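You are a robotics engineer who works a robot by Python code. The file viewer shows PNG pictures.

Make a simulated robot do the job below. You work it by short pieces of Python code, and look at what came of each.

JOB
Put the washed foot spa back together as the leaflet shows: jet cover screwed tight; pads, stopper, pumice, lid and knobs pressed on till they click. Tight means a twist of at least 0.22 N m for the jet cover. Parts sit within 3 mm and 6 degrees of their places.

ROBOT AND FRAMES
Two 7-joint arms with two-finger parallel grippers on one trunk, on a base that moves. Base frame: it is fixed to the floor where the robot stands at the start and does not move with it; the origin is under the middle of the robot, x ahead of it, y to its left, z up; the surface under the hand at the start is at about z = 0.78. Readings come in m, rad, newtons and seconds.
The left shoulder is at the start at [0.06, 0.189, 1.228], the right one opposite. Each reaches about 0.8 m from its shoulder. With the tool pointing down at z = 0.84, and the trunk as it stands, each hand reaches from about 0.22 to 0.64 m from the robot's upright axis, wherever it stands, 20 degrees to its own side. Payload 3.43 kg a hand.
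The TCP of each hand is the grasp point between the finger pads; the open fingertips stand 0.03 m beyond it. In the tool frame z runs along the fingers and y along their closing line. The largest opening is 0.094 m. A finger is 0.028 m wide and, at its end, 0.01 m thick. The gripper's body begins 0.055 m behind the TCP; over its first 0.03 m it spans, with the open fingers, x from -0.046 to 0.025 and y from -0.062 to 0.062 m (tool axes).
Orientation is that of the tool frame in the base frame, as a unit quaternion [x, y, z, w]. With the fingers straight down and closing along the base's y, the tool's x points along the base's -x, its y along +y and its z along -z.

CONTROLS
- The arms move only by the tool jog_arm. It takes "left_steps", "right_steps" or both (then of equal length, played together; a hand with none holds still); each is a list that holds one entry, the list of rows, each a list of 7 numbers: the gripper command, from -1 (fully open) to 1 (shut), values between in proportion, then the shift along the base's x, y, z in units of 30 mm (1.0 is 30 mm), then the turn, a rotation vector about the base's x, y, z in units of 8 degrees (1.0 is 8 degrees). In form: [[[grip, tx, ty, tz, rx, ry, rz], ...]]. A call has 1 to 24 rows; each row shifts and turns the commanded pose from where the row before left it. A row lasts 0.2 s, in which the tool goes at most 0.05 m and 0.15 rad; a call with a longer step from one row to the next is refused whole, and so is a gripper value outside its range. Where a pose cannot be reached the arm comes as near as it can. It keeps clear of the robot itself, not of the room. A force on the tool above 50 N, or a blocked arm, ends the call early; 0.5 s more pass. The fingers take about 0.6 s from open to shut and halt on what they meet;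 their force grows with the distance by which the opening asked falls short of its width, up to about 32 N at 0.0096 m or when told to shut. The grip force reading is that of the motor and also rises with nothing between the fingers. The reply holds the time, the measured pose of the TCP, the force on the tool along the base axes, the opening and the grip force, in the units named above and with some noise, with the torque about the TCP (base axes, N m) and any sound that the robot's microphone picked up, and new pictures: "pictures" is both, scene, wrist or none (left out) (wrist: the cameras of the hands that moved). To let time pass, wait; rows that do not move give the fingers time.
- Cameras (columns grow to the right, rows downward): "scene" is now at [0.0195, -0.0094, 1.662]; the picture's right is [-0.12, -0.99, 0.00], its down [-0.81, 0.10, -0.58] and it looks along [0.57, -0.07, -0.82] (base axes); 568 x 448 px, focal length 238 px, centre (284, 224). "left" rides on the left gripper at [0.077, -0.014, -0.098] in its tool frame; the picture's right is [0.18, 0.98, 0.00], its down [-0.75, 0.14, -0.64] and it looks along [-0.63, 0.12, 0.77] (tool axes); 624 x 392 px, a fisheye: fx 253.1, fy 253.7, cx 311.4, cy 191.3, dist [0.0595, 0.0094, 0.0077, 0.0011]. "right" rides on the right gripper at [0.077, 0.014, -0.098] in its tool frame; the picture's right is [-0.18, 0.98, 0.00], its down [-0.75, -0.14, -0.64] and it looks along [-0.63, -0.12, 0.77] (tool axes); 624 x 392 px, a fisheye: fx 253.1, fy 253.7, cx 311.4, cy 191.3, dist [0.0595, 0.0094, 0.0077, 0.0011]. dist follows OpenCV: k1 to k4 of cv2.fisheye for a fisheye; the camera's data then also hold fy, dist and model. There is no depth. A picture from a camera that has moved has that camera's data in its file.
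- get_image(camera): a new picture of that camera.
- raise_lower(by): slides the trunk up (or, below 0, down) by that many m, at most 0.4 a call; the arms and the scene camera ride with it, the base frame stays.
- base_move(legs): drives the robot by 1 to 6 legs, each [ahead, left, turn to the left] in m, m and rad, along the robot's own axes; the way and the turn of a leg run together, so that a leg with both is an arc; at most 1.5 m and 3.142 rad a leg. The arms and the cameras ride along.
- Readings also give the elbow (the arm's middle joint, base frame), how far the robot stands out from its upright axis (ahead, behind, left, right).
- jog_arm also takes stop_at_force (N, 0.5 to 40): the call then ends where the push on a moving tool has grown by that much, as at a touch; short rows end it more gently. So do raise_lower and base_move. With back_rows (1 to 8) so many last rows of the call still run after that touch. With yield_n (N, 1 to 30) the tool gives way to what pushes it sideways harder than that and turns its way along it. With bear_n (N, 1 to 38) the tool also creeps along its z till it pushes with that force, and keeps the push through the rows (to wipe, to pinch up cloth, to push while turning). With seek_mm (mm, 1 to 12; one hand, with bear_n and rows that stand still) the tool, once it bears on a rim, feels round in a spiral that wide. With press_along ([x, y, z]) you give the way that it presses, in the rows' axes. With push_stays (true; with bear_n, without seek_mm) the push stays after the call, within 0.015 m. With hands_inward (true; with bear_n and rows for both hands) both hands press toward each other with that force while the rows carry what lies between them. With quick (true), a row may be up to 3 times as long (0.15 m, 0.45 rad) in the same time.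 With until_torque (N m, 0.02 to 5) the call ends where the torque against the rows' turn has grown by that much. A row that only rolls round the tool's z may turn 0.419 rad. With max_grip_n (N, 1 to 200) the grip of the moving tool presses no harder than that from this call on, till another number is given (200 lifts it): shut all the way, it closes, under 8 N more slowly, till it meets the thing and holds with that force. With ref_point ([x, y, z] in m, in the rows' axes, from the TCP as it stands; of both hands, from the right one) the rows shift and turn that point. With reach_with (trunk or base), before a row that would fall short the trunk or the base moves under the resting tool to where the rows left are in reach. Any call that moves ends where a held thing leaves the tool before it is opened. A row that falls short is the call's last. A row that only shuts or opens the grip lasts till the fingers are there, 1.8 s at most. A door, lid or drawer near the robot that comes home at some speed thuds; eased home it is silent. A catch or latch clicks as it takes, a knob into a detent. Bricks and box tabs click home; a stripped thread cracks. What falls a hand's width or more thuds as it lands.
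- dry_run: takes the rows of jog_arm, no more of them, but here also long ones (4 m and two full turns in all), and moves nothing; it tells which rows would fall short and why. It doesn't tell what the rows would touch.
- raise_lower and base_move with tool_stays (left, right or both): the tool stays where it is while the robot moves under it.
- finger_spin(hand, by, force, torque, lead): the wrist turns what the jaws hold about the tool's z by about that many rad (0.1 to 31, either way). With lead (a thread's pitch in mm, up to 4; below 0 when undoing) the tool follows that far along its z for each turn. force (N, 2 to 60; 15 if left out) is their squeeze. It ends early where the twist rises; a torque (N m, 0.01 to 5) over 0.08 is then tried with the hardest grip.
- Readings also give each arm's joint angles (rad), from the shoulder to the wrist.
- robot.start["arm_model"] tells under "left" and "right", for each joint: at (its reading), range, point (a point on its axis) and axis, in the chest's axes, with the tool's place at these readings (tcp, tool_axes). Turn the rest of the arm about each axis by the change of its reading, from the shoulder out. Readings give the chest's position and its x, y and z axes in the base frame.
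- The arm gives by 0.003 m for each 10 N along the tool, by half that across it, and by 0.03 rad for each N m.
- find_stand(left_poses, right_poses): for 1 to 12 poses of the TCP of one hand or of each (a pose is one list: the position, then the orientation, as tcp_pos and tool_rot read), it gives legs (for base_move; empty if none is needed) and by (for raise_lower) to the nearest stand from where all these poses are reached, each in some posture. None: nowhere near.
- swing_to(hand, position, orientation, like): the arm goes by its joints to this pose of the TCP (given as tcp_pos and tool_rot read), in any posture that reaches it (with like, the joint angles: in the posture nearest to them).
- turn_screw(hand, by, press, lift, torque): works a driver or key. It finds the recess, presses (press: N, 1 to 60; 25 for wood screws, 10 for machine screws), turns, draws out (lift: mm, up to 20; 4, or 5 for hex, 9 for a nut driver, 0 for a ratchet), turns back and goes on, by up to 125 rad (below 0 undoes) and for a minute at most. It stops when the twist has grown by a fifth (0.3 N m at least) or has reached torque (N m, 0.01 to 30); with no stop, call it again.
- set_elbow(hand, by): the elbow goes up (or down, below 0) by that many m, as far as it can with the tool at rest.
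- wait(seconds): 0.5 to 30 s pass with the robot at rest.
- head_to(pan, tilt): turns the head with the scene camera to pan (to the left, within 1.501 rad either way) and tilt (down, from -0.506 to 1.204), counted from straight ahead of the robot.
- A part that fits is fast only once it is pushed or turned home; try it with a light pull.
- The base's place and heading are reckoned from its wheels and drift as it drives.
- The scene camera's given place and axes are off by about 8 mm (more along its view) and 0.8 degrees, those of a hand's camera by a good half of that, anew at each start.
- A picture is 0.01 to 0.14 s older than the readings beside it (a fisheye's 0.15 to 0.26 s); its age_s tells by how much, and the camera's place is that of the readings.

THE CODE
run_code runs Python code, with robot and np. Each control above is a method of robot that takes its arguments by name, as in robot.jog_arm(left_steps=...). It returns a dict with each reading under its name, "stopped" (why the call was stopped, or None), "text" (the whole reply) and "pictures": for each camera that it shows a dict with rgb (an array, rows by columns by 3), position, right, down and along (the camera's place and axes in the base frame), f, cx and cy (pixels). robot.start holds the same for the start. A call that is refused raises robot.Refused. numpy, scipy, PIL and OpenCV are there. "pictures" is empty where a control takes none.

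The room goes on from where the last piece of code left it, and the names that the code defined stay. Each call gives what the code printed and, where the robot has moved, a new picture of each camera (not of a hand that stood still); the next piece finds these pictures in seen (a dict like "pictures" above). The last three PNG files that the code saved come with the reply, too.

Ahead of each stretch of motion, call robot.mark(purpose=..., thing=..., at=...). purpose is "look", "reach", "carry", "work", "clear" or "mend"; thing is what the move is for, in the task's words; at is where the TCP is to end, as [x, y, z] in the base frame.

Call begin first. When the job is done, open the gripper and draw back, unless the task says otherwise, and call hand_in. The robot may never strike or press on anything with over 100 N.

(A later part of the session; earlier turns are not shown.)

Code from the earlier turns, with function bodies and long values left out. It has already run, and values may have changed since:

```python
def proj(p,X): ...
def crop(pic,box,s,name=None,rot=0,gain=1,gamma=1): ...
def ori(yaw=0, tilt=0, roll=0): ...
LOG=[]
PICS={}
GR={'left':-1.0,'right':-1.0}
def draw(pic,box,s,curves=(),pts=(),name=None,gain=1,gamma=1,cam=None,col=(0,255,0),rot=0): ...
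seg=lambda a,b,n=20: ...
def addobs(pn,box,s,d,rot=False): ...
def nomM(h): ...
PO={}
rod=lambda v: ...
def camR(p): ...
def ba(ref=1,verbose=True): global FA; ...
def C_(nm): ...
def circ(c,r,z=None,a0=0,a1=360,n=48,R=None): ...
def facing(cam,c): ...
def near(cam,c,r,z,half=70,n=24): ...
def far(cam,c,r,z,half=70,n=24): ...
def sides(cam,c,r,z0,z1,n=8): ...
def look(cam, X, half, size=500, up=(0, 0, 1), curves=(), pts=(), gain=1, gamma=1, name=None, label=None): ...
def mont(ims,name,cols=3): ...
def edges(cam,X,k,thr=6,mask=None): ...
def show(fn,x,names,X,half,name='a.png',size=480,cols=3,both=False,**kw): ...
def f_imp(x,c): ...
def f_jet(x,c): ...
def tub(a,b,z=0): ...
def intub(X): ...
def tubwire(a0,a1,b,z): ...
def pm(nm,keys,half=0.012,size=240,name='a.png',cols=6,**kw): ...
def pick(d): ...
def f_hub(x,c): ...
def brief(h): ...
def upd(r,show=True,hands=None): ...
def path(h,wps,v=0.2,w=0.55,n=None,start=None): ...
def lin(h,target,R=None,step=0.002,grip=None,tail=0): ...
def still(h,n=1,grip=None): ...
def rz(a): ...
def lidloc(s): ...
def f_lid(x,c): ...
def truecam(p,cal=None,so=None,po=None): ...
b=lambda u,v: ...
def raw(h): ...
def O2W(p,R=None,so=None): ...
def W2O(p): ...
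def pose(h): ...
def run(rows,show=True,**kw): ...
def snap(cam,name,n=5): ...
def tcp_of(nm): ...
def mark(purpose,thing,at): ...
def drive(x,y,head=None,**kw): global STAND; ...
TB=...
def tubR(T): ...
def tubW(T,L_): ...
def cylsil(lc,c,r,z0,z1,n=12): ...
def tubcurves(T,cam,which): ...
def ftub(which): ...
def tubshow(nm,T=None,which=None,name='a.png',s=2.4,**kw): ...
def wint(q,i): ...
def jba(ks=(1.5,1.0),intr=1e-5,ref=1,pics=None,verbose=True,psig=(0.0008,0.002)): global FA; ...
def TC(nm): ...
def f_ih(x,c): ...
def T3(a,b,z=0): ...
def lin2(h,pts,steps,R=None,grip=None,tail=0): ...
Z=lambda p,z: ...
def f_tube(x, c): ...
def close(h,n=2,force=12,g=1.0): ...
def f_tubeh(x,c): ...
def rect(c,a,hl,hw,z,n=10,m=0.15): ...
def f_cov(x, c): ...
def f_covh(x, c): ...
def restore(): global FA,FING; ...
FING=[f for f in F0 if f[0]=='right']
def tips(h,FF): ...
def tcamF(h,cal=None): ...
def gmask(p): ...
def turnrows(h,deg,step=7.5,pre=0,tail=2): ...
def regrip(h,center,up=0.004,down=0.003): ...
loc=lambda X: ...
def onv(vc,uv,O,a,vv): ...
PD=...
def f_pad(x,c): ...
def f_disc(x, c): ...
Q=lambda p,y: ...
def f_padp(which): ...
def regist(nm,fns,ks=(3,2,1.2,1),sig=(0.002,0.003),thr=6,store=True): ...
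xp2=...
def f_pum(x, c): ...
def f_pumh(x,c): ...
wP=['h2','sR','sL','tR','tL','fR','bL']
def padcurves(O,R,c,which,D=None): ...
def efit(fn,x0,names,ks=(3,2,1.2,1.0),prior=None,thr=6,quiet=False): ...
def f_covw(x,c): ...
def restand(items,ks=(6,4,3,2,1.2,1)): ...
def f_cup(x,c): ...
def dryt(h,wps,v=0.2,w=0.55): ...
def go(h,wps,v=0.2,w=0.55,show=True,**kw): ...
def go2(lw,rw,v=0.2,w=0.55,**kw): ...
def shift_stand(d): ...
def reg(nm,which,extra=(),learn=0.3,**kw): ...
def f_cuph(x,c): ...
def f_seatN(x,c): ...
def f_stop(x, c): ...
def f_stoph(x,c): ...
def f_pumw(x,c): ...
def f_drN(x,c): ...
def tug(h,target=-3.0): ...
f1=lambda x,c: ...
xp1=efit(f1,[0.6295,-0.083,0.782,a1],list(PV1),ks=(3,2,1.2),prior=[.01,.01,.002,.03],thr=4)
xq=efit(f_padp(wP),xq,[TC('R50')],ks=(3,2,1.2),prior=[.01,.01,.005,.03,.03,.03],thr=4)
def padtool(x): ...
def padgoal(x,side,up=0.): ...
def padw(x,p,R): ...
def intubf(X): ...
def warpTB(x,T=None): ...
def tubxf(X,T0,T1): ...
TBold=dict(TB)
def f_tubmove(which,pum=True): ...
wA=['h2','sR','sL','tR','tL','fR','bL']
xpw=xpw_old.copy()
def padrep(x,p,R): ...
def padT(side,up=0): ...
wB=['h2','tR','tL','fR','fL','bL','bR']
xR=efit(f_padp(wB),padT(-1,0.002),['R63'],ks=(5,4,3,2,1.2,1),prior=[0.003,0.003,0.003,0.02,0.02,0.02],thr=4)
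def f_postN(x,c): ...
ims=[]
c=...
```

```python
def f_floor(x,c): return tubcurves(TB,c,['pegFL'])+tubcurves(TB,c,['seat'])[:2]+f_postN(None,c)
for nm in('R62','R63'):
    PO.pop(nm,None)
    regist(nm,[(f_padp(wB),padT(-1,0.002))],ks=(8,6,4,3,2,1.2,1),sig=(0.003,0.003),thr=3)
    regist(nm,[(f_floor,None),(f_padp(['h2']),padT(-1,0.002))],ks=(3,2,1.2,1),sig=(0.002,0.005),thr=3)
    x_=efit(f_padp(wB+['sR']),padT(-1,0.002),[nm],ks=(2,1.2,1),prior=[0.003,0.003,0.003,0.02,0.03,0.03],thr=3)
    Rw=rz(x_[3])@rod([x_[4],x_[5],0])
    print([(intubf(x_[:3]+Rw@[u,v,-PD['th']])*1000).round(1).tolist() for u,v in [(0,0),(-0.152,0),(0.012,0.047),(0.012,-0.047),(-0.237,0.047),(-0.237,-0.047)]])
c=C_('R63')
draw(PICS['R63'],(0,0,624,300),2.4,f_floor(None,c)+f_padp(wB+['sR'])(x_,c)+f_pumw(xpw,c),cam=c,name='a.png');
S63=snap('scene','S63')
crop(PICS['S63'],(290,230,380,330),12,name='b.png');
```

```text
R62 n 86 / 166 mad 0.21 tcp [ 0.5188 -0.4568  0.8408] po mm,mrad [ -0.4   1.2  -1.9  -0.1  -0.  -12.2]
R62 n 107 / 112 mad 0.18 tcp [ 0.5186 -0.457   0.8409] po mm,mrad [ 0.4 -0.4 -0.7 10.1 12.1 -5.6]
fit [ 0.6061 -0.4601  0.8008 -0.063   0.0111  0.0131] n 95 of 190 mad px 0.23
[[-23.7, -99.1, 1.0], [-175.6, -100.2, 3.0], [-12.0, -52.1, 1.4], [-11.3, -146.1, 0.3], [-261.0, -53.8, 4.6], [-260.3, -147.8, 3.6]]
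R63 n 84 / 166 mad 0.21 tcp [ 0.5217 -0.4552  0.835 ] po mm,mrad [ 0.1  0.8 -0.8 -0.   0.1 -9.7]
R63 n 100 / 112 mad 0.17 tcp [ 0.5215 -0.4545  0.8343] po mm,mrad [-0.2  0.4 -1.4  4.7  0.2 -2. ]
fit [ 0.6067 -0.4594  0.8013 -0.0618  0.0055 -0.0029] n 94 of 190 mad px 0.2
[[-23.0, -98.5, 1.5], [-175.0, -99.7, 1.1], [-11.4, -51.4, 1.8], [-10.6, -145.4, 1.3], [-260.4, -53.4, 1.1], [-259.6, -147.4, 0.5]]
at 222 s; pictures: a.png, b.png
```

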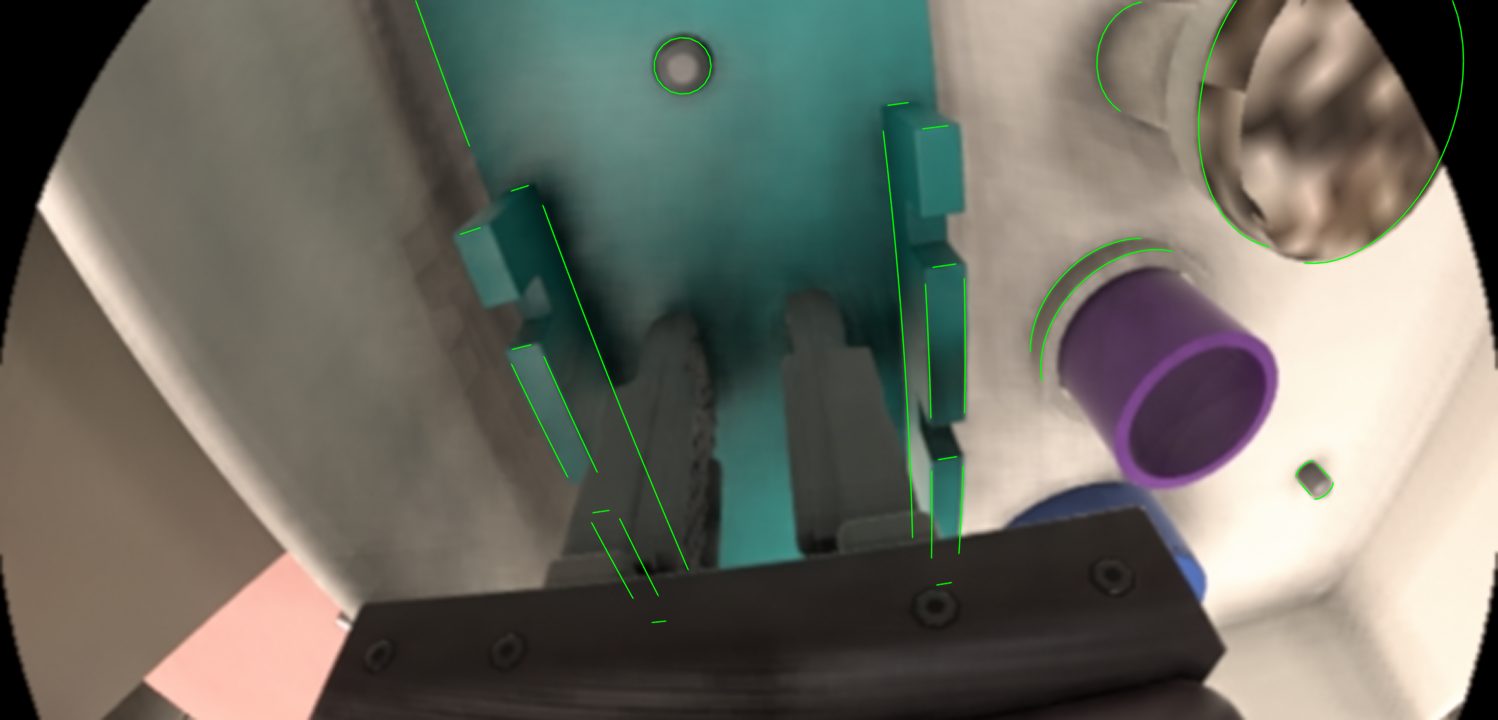

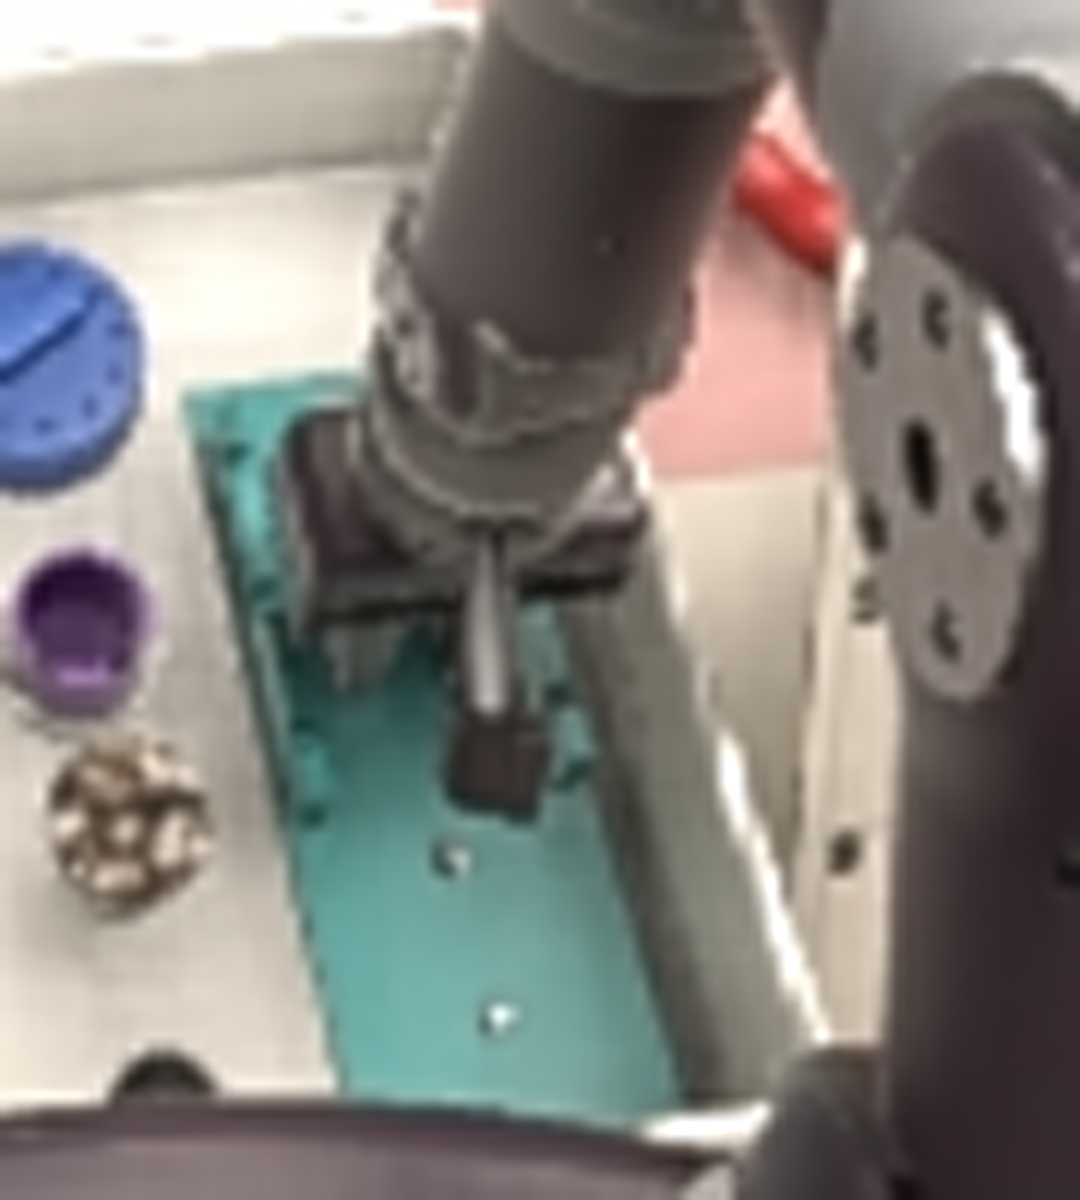

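```python
rows=[[GR['right'],0,0,-0.003/0.03,0,0,0]]*2+[[GR['right'],0,0,-0.0015/0.03,0,0,0]]*4+still('right',4)
r=run({'right':rows})
R64=snap('right','R64')
mont([look(TC(n_),[-0.062,0,-0.03],0.02,500,up=(1,0,0),gamma=0.7) for n_ in('R63','R64')],'b.png')
```

```text
time_s: 224.2 | right_tcp_pos: [0.5265, -0.4552, 0.8363] | right_tool_rot: [0.034, 0.999, 0.0, 0.001] | right_force: [0.4, 0.0, 34.9] | right_mean force: [-0.29, -0.7, 35.12] | right_wrist_torque: [0.21, 0.3, 0.03] | right_gripper_width: 0.0207 | right_finger_force: 1.3 | right_joint angles: [0.059, 0.618, 1.002, 1.524, -0.183, -0.003, 0.112] | stops so far: 1, the hardest at 65 N
at 224 s; pictures: scene, b.png
```

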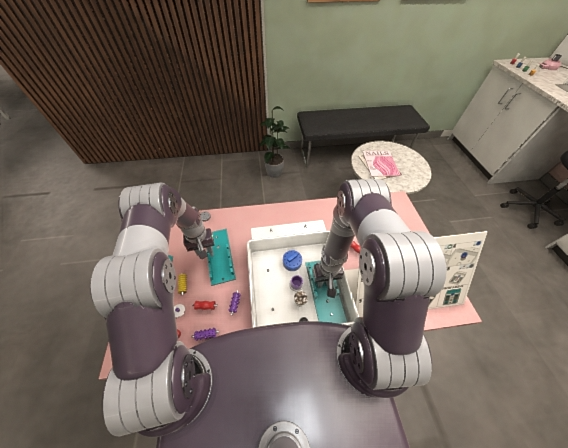

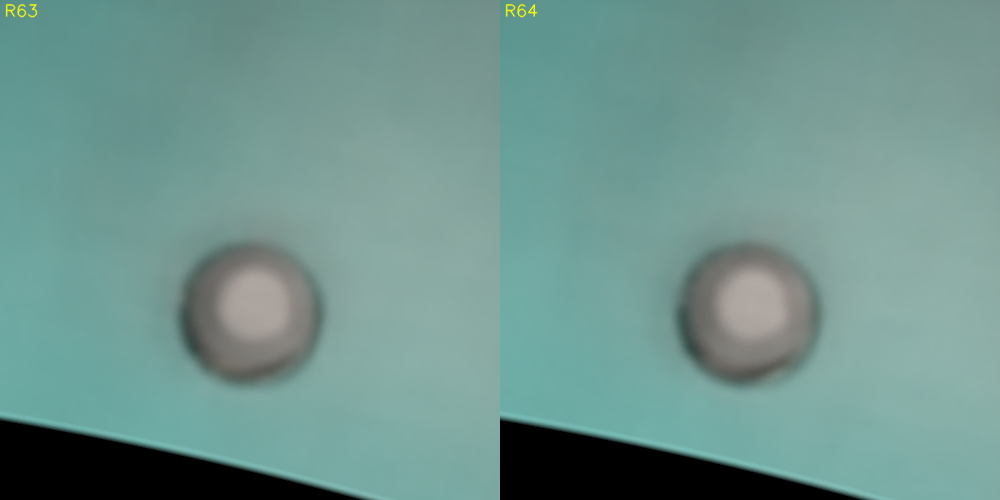

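```python
rows=[[GR['right'],0,0,-0.001/0.03,0,0,0]]*3+still('right',3)
r=run({'right':rows})
x=robot.get_image(camera='right');print(x['text'])
```

```text
time_s: 225.5 | right_tcp_pos: [0.5265, -0.4552, 0.8363] | right_tool_rot: [0.034, 0.999, -0.001, 0.001] | right_force: [-0.4, -5.7, 46.4] | right_mean force: [-0.49, -5.41, 45.92] | right_wrist_torque: [0.26, 0.41, 0.09] | right_gripper_width: 0.0207 | right_finger_force: 0.8 | right_joint angles: [0.058, 0.613, 1.012, 1.513, -0.183, 0.002, 0.113] | stops so far: 1, the hardest at 65 N
taken
at 226 s; pictures: scene
```

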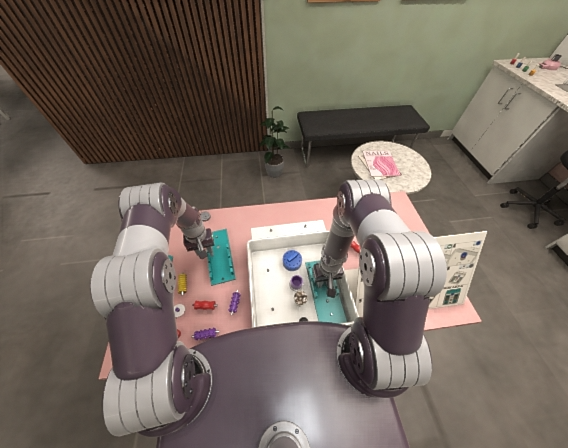

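```python
p=pose('right')[0]
Rp_=ori(np.degrees(TB['yaw']))
Gr=T3(TB['ga']-0.0945,-0.06,0)-Rp_.apply([0.002,0,0]);print(Gr)
mark('mend','right pad',Z(Gr,0.84))
# the command lies 16 mm under the hand: the first rows only take the load off
rows=[[GR['right'],0,0,0.008/0.03,0,0,0]]*2+lin2('right',[Z(p,0.872),Z(p,0.876),Z(Gr,0.876),Z(Gr,0.872)],[0.018,0.004,0.015,0.004],tail=1)
r=run({'right':rows})
R65=snap('right','R65')
def regR(nm,side=-1,learn=0.2):
    return reg(nm,['pegFL','pegNL'],extra=[(f_pumw,xpw),(f_padp(['h2','tR','tL','sR','sL']),padT(-1,0.0015))],learn=learn,ks=(6,4,3,2,1.2,1),sig=(0.002,0.004))
p,R=regR('R65');print((intubf(p)*1000).round(1),(Rp_*R.inv()).as_rotvec(degrees=True))
c=C_('R65')
draw(PICS['R65'],(0,0,624,300),2.2,tubcurves(TB,c,['pegFL','pegNL','pegFR','pegNR'])+f_padp(wB+['sR','sL'])(padT(-1,0.0015),c),cam=c,name='a.png');
```

```text
[ 0.5172 -0.4145  0.7942]
time_s: 227.9 | right_tcp_pos: [0.521, -0.4129, 0.8728] | right_tool_rot: [0.034, 0.999, 0.0, 0.001] | right_force: [-0.4, 0.5, 0.2] | right_wrist_torque: [0.02, 0.01, -0.02] | right_gripper_width: 0.0206 | right_finger_force: 0.0 | right_joint angles: [-0.094, 0.487, 0.969, 1.676, -0.082, 0.007, 0.166] | stops so far: 1, the hardest at 65 N
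R65 n 227 / 292 mad 0.22 tcp [ 0.5181 -0.414   0.873 ] po mm,mrad [ 0.9 -0.4  0.5  4.  -1.5 -2.2]
[-114.6  -59.4   78.8] [-0.2137  0.2328  0.3323]
at 228 s; pictures: scene, right, a.png
```

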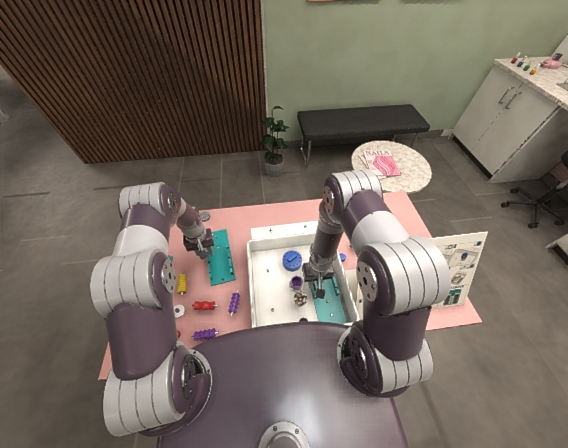

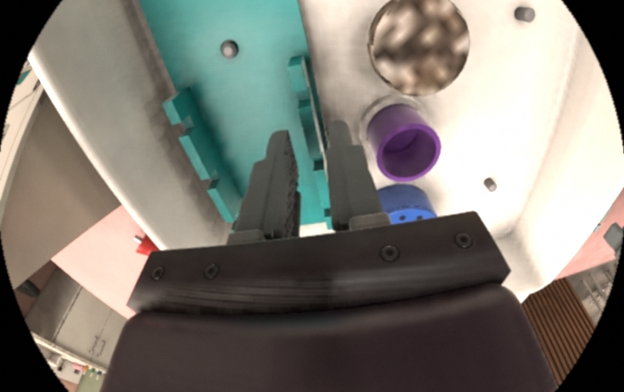

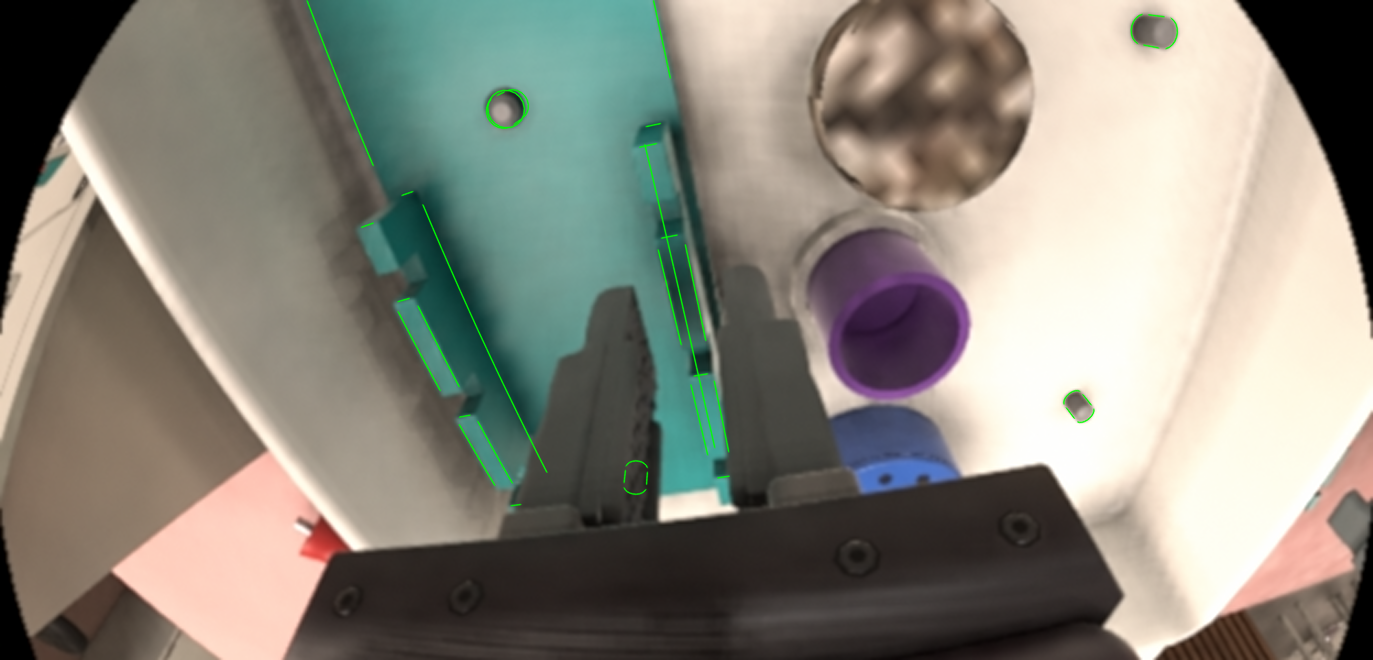

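```python
r=run({'right':lin2('right',[Z(Gr,0.8395)],[0.011],R=Rp_,tail=2)})
r=close('right',2,200)
p=pose('right')[0]
mark('work','right pad',Z(p,p[2]+0.003))
r=run({'right':[[1,0,0,0.001/0.03,0,0,0]]*3+still('right',4)})
R66=snap('right','R66')
p,R=reg('R66',['pegFL','pegNL'],extra=[(f_pumw,xpw)],learn=0.2,ks=(4,3,2,1.2,1))
xq12=efit(f_padp(wA),xq,[TC('R66')],ks=(5,4,3,2,1.2,1),prior=[0.003,0.002,0.003,0.03,0.05,0.03],thr=4)
Ow,Rw=padrep(xq12,p,R)
```

```text
time_s: 229.2 | right_tcp_pos: [0.5164, -0.4141, 0.8423] | right_tool_rot: [0.029, 1.0, -0.002, -0.001] | right_force: [0.0, 0.1, 0.1] | right_mean force: [0.46, -0.21, -0.34] | right_wrist_torque: [0.01, 0.01, 0.0] | right_gripper_width: 0.0206 | right_finger_force: 0.0 | right_joint angles: [-0.089, 0.485, 1.168, 1.461, -0.105, 0.026, 0.173] | stops so far: 1, the hardest at 65 N
time_s: 230.2 | right_tcp_pos: [0.5167, -0.4142, 0.8418] | right_tool_rot: [0.029, 1.0, -0.001, -0.001] | right_force: [1.8, 1.7, 1.0] | right_mean force: [1.45, 1.44, 0.58] | right_wrist_torque: [0.07, 0.15, -0.06] | right_gripper_width: 0.0075 | right_finger_force: 31.7 | right_joint angles: [-0.087, 0.496, 1.155, 1.471, -0.096, 0.019, 0.164] | stops so far: 1, the hardest at 65 N
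time_s: 231.7 | right_tcp_pos: [0.5179, -0.4149, 0.8439] | right_tool_rot: [0.029, 1.0, -0.001, -0.001] | right_force: [-0.2, 0.6, -0.1] | right_mean force: [0.21, 0.27, -0.03] | right_wrist_torque: [0.1, -0.06, 0.03] | right_gripper_width: 0.0075 | right_finger_force: 32.4 | right_joint angles: [-0.089, 0.492, 1.147, 1.478, -0.089, 0.023, 0.157] | stops so far: 1, the hardest at 65 N
R66 n 62 / 120 mad 0.2 tcp [ 0.5153 -0.4148  0.8416] po mm,mrad [ 0.3  0.3 -2.6  5.9 -0.2 -1.6]
fit [ 0.0941 -0.0389 -0.0366  0.0035  0.0326  0.0021] n 88 of 193 mad px 0.25
[[-23.2, -98.6, 4.9], [-175.2, -99.8, 5.4], [-11.5, -51.5, 6.5], [-10.8, -145.5, 3.1], [-260.5, -53.5, 7.5], [-259.8, -147.4, 4.1]]
at 232 s; pictures: scene, right
```

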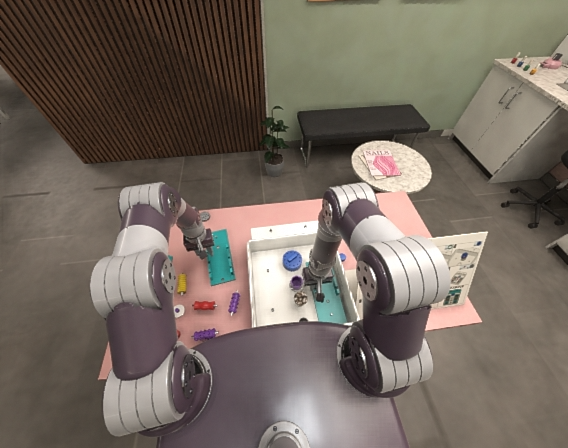

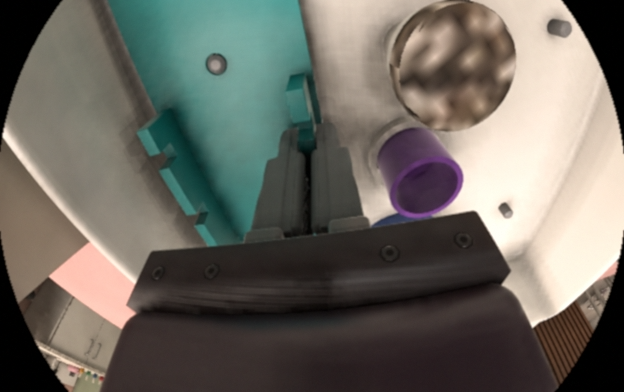

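```python
p=pose('right')[0]
mark('mend','right pad',Z(p,0.905))
r=run({'right':lin2('right',[Z(p,p[2]+0.012),Z(p,0.905)],[0.006,0.017],tail=3)})
R67=snap('right','R67');S67=snap('scene','S67')
p,R=reg('R67',['pegFL','pegNL'],extra=[(f_pumw,xpw)],learn=0.2,ks=(4,3,2,1.2,1))
xq13=efit(f_padp(wA),xq12,[TC('R67')],ks=(5,4,3,2,1.2,1),prior=[0.003,0.002,0.003,0.03,0.05,0.03],thr=4)
Ow,Rw=padrep(xq13,p,R)
c=C_('R67')
draw(PICS['R67'],(100,0,400,260),4,tubcurves(TB,c,['pegFL','pegNL','pegFR','pegNR'])+padcurves(Ow,Rw,c,wP+['h1','pin']),cam=c,name='a.png');
ims=[]
for nm in PICS:
    c=C_(nm)
    if nm in('R1','R9','R16','R31','L8','L9','L10','L14','L15','L33','L34','L35','L36','L40','L41','L46','L47','S1','S2','S15'):
        X=tubW(TBold,[-0.12,-0.1,0]);uv=proj(c,X)
        if 40<uv[0]<590 and 10<uv[1]<300: ims.append(look(c,X,0.15,400))
mont(ims,'b.png',4)
```

```text
time_s: 233.6 | right_tcp_pos: [0.5181, -0.4129, 0.9058] | right_tool_rot: [0.029, 1.0, -0.001, -0.001] | right_force: [-0.5, -0.1, -1.5] | right_mean force: [0.06, 0.23, -1.19] | right_wrist_torque: [0.06, -0.05, -0.02] | right_gripper_width: 0.0075 | right_finger_force: 32.2 | right_joint angles: [-0.093, 0.328, 1.019, 1.705, -0.017, 0.087, 0.087] | stops so far: 1, the hardest at 65 N
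R67 n 108 / 120 mad 0.13 tcp [ 0.5155 -0.4139  0.9062] po mm,mrad [ 0.1  0.   0.3  0.1 -0.4 -1.1]
fit [ 0.0942 -0.0402 -0.0384 -0.0067 -0.0094  0.0071] n 100 of 193 mad px 0.19
[[-22.9, -99.2, 67.9], [-174.9, -99.0, 69.1], [-10.8, -52.3, 67.3], [-10.9, -146.2, 68.3], [-259.8, -51.9, 69.2], [-259.9, -145.9, 70.2]]
at 234 s; pictures: scene, right, a.png, b.png
```

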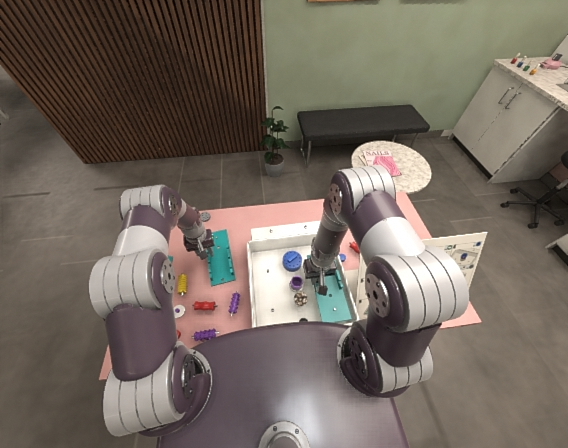

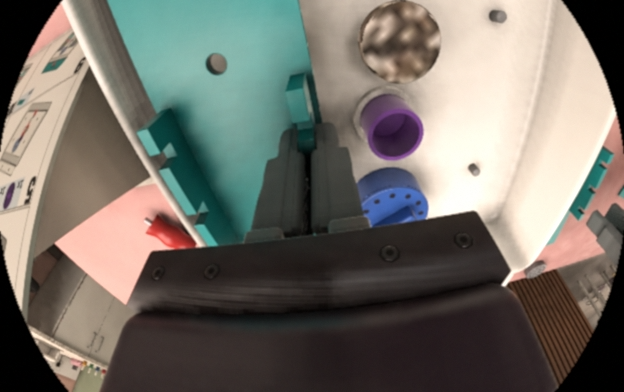

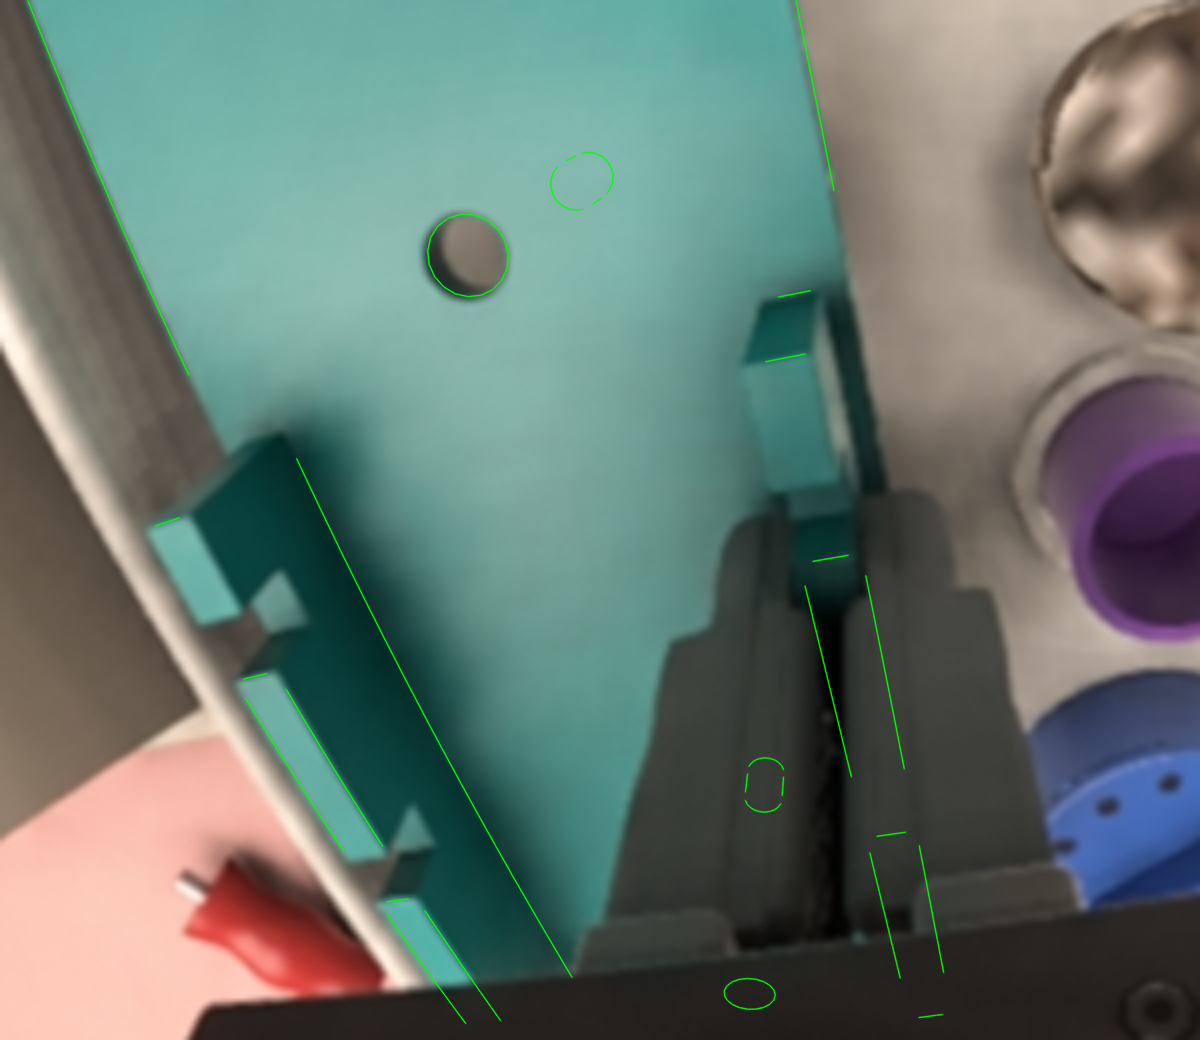

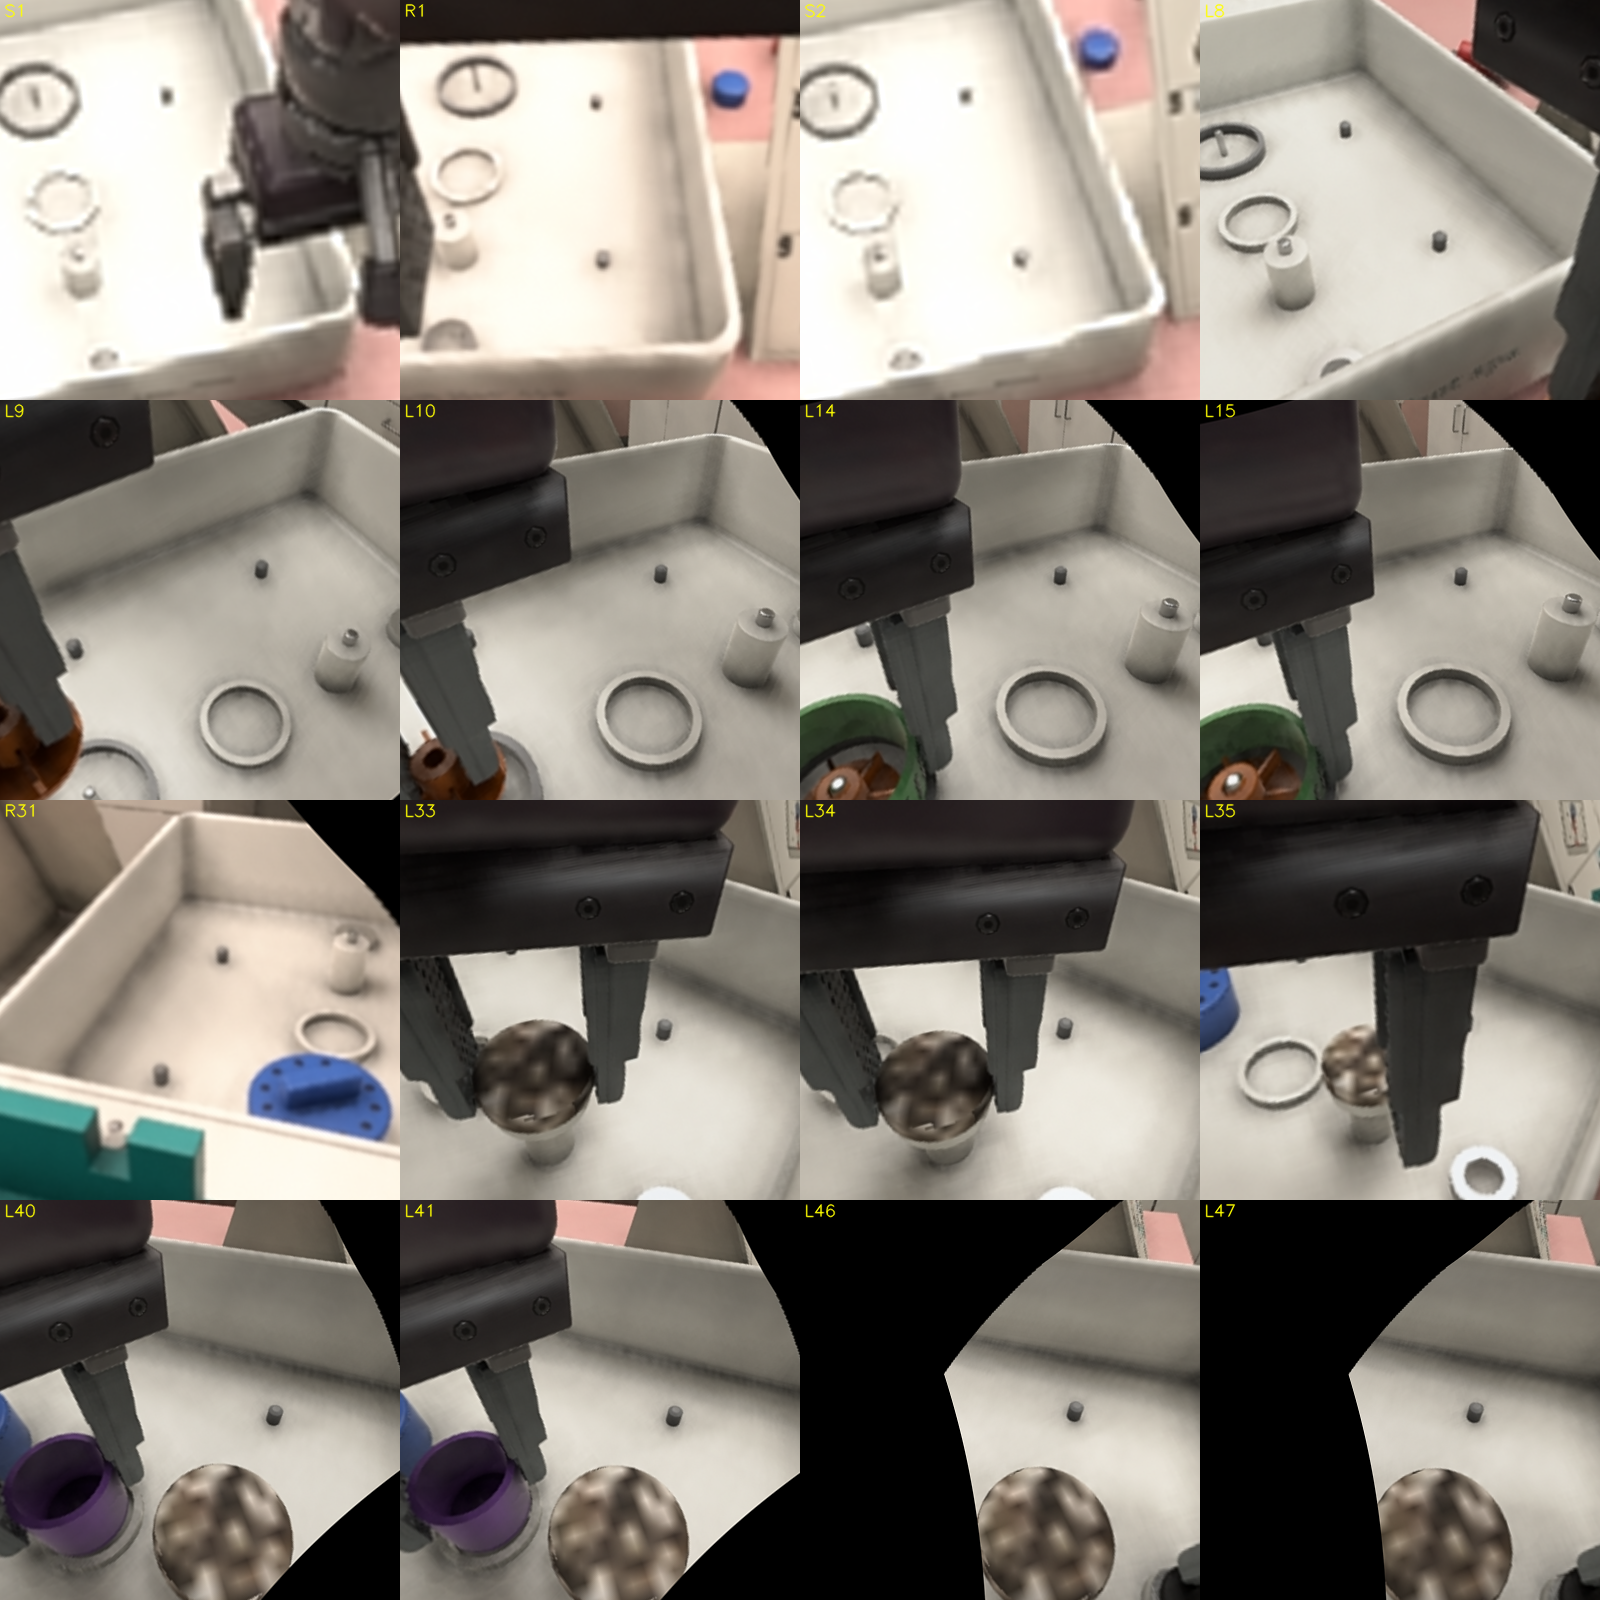

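```python
g_,Rg_=padgoal(xq13,-1,0.0180);print(g_,p,(Rg_*R.inv()).as_rotvec(degrees=True))
mark('carry','right pad',padgoal(xq13,-1)[0])
r=run({'right':lin2('right',[g_],[0.013],R=Rg_,tail=2)})
R68=snap('right','R68')
p,R=reg('R68',['pegFL','pegNL'],extra=[(f_pumw,xpw)],learn=0.2,ks=(4,3,2,1.2,1))
xq14=efit(f_padp(wA),xq13,[TC('R68'),TC('R67')],ks=(3,2,1.2,1),prior=[0.003,0.002,0.003,0.03,0.05,0.03],thr=4)
Ow,Rw=padrep(xq14,p,R)
c=C_('R68')
def pegtop(a,b): return circ(T3(a,b,0.0125),0.003)
draw(PICS['R68'],(100,0,400,260),4,[pegtop(TB['gb'],-0.1)]+padcurves(Ow,Rw,c,wP+['h1','pin']),cam=c,name='a.png');
```

```text
[ 0.5149 -0.4151  0.856 ] [ 0.5155 -0.4139  0.9062] [ 0.5806 -0.4759  0.077 ]
time_s: 234.9 | right_tcp_pos: [0.5196, -0.4154, 0.8569] | right_tool_rot: [0.03, 1.0, 0.002, 0.003] | right_force: [0.2, -0.3, -1.0] | right_mean force: [0.14, 0.01, -2.88] | right_wrist_torque: [0.07, -0.05, 0.03] | right_gripper_width: 0.0075 | right_finger_force: 32.0 | right_joint angles: [-0.082, 0.428, 1.15, 1.518, 0.115, 0.037, -0.056] | stops so far: 1, the hardest at 65 N
R68 n 92 / 120 mad 0.13 tcp [ 0.5158 -0.4158  0.8545] po mm,mrad [-0.4  0.6 -2.2  2.9 -0.3 -1.2]
fit [ 0.0946 -0.0403 -0.0386 -0.0028 -0.0017  0.0039] n 200 of 386 mad px 0.19
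[[-21.8, -101.0, 16.4], [-173.8, -101.1, 16.0], [-9.9, -54.0, 16.7], [-9.8, -148.0, 16.2], [-258.9, -54.2, 16.0], [-258.8, -148.2, 15.4]]
at 235 s; pictures: scene, right, a.png
```

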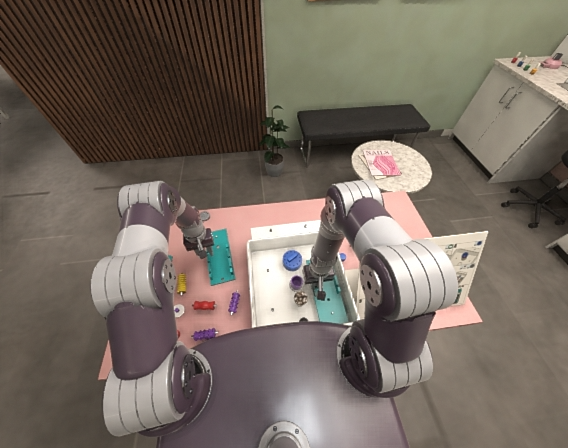

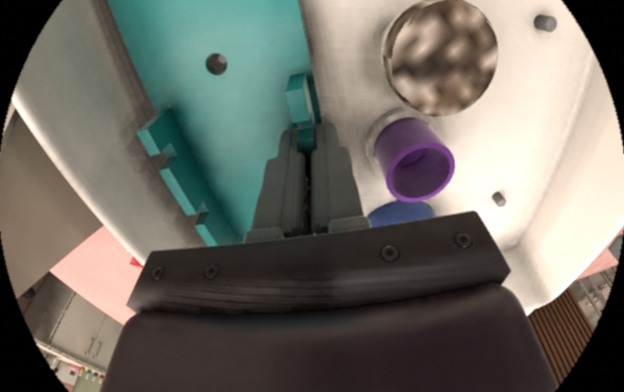

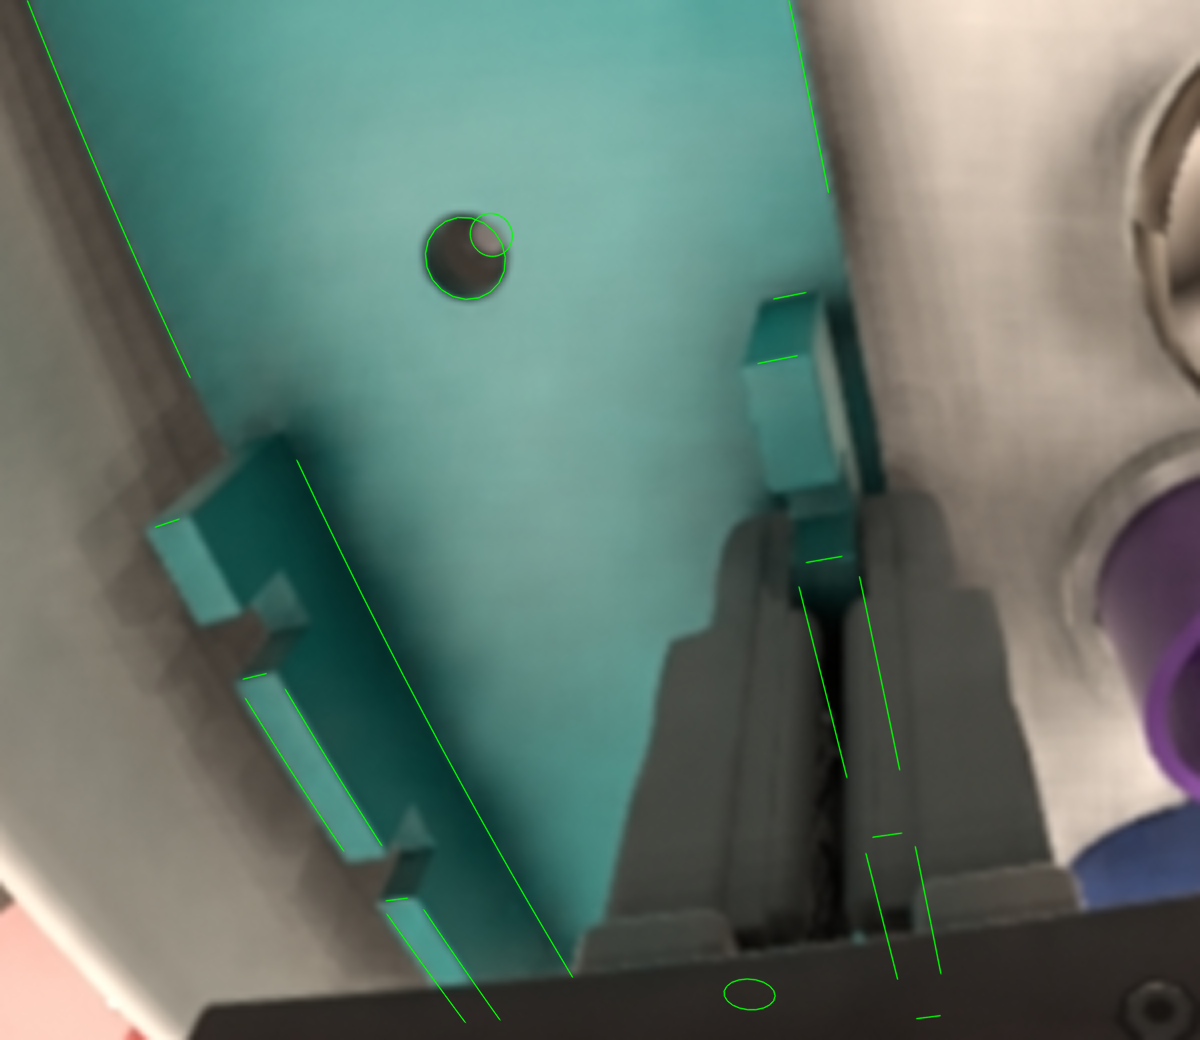

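```python
g_,Rg_=padgoal(xq14,-1,0.0)
mark('work','right pad',g_)
rows=lin2('right',[g_+[0,0,0.0150],g_+[0,0,0.002],g_+[0,0,-0.003]],[0.0012,0.0022,0.0013],R=Rg_,tail=3)
r=run({'right':rows},stop_at_force=22)
R69=snap('right','R69')
p,R=reg('R69',['pegFL','pegNL'],extra=[(f_pumw,xpw)],learn=0.0,ks=(4,3,2,1.2,1))
xq15=efit(f_padp(wA),xq14,[TC('R69')],ks=(3,2,1.2,1),prior=[0.003,0.002,0.003,0.03,0.05,0.03],thr=4)
Ow,Rw=padrep(xq15,p,R)
```

```text
time_s: 238.1 | right_tcp_pos: [0.5189, -0.4136, 0.8413] | right_tool_rot: [0.029, 1.0, -0.002, 0.0] | right_force: [-0.3, 0.9, 7.9] | right_mean force: [-0.95, 0.46, 7.74] | right_wrist_torque: [0.1, 0.2, -0.05] | right_gripper_width: 0.0075 | right_finger_force: 32.3 | right_joint angles: [-0.093, 0.548, 1.056, 1.546, 0.15, -0.01, -0.079] | stops so far: 1, the hardest at 65 N
R69 n 65 / 120 mad 0.21 tcp [ 0.5149 -0.4135  0.8399] po mm,mrad [-0.4  0.  -1.5  6.2  0.  -2. ]
fit [ 0.0946 -0.0403 -0.0382 -0.004  -0.0037  0.0019] n 88 of 193 mad px 0.17
[[-23.1, -99.0, 1.7], [-175.1, -98.9, 2.0], [-11.0, -52.0, 1.6], [-11.1, -146.0, 1.7], [-260.0, -51.9, 2.1], [-260.1, -145.9, 2.2]]
at 238 s; pictures: scene, right
```

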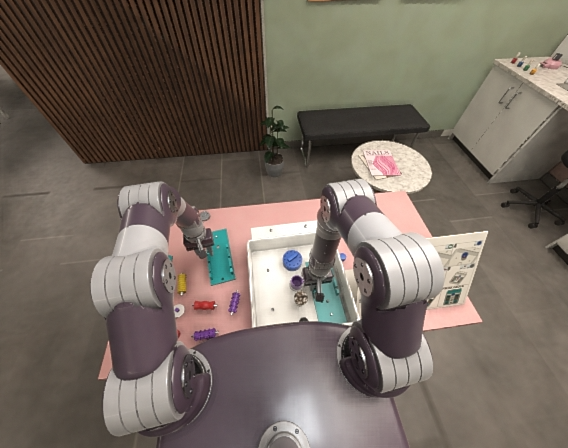

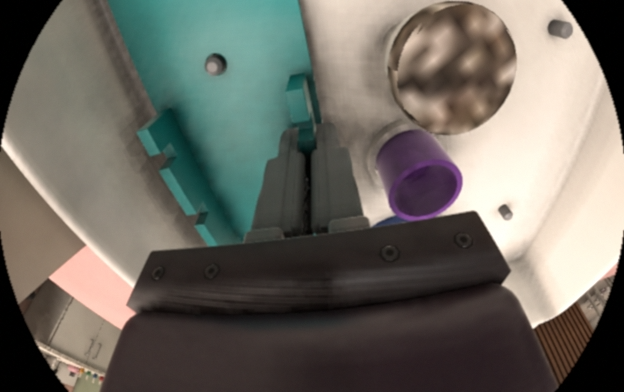

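```python
ax=tubR(TB)[:,0]
rows=[[1,0,-0.00008/0.03,-0.0013/0.03,*(ax*0.2/8).tolist()]]*5+still('right',3)
r=run({'right':rows})
```

```text
time_s: 239.8 | right_tcp_pos: [0.5188, -0.4138, 0.8409] | right_tool_rot: [0.029, 1.0, 0.004, 0.004] | right_force: [-0.9, -1.2, 32.7] | right_mean force: [-0.83, -2.34, 33.96] | right_wrist_torque: [-0.36, 0.2, 0.0] | right_gripper_width: 0.0075 | right_finger_force: 32.7 | right_joint angles: [-0.084, 0.45, 1.225, 1.412, 0.175, 0.047, -0.112] | stops so far: 1, the hardest at 65 N
at 240 s; pictures: scene
```

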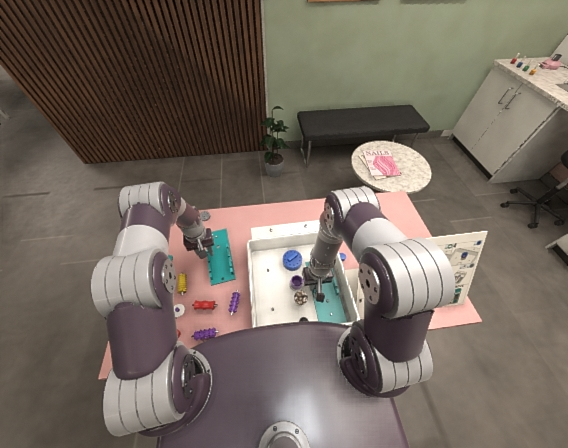

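```python
print(FING)
def f_rim(x,c): # left inner edge b, z ; left outer ; right inner; right outer
    return [seg(T3(-0.24,x[0],x[1]),T3(0.04,x[0],x[1]),30)]
ims=[]
for nm,X in (('R67',T3(-0.05,0.16,0.06)),('R67',T3(-0.12,-0.16,0.07)),('R65',T3(-0.12,-0.16,0.06)),('L57',T3(0.0,0.16,0.07)),('S67',T3(-0.1,0.16,0.07)),('S67',T3(-0.1,-0.16,0.07))):
    c=C_(nm)
    cs=[seg(T3(-0.26,s*b,z),T3(0.06,s*b,z),40) for s in(1,-1) for b,z in((0.16,0.081),(0.168,0.081),(0.16,0))]
    ims.append(look(c,X,0.08,500,curves=cs))
mont(ims,'a.png',3)
```

```text
[('left', 1, -1, 0.094, array([236.75, 129.25])), ('left', -1, -1, 0.094, array([235.95, 167.55])), ('left', 1, 1, 0.094, array([396.05, 156.55])), ('left', -1, 1, 0.094, array([381.55, 189.05])), ('right', 1, -1, 0.094, array([226.55, 142.35])), ('right', -1, -1, 0.094, array([241.55, 178.05])), ('right', 1, 1, 0.094, array([394.35, 112.55])), ('right', -1, 1, 0.094, array([394.55, 154.85])), ('left', 1, -1, 0.0355, array([287.85, 136.15])), ('left', 1, 1, 0.0355, array([350.75, 146.75])), ('left', 1, -1, 0.0276, array([294.75, 137.15])), ('left', 1, 1, 0.0276, array([343.85, 146.05]))]
code19:21: RuntimeWarning: invalid value encountered in cast
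  for c in curves: cv2.polylines(im,[np.round(proj(vc,c)*16).astype(np.int32)],False,(0,255,0),1,cv2.LINE_AA,4)
at 240 s; pictures: a.png
```

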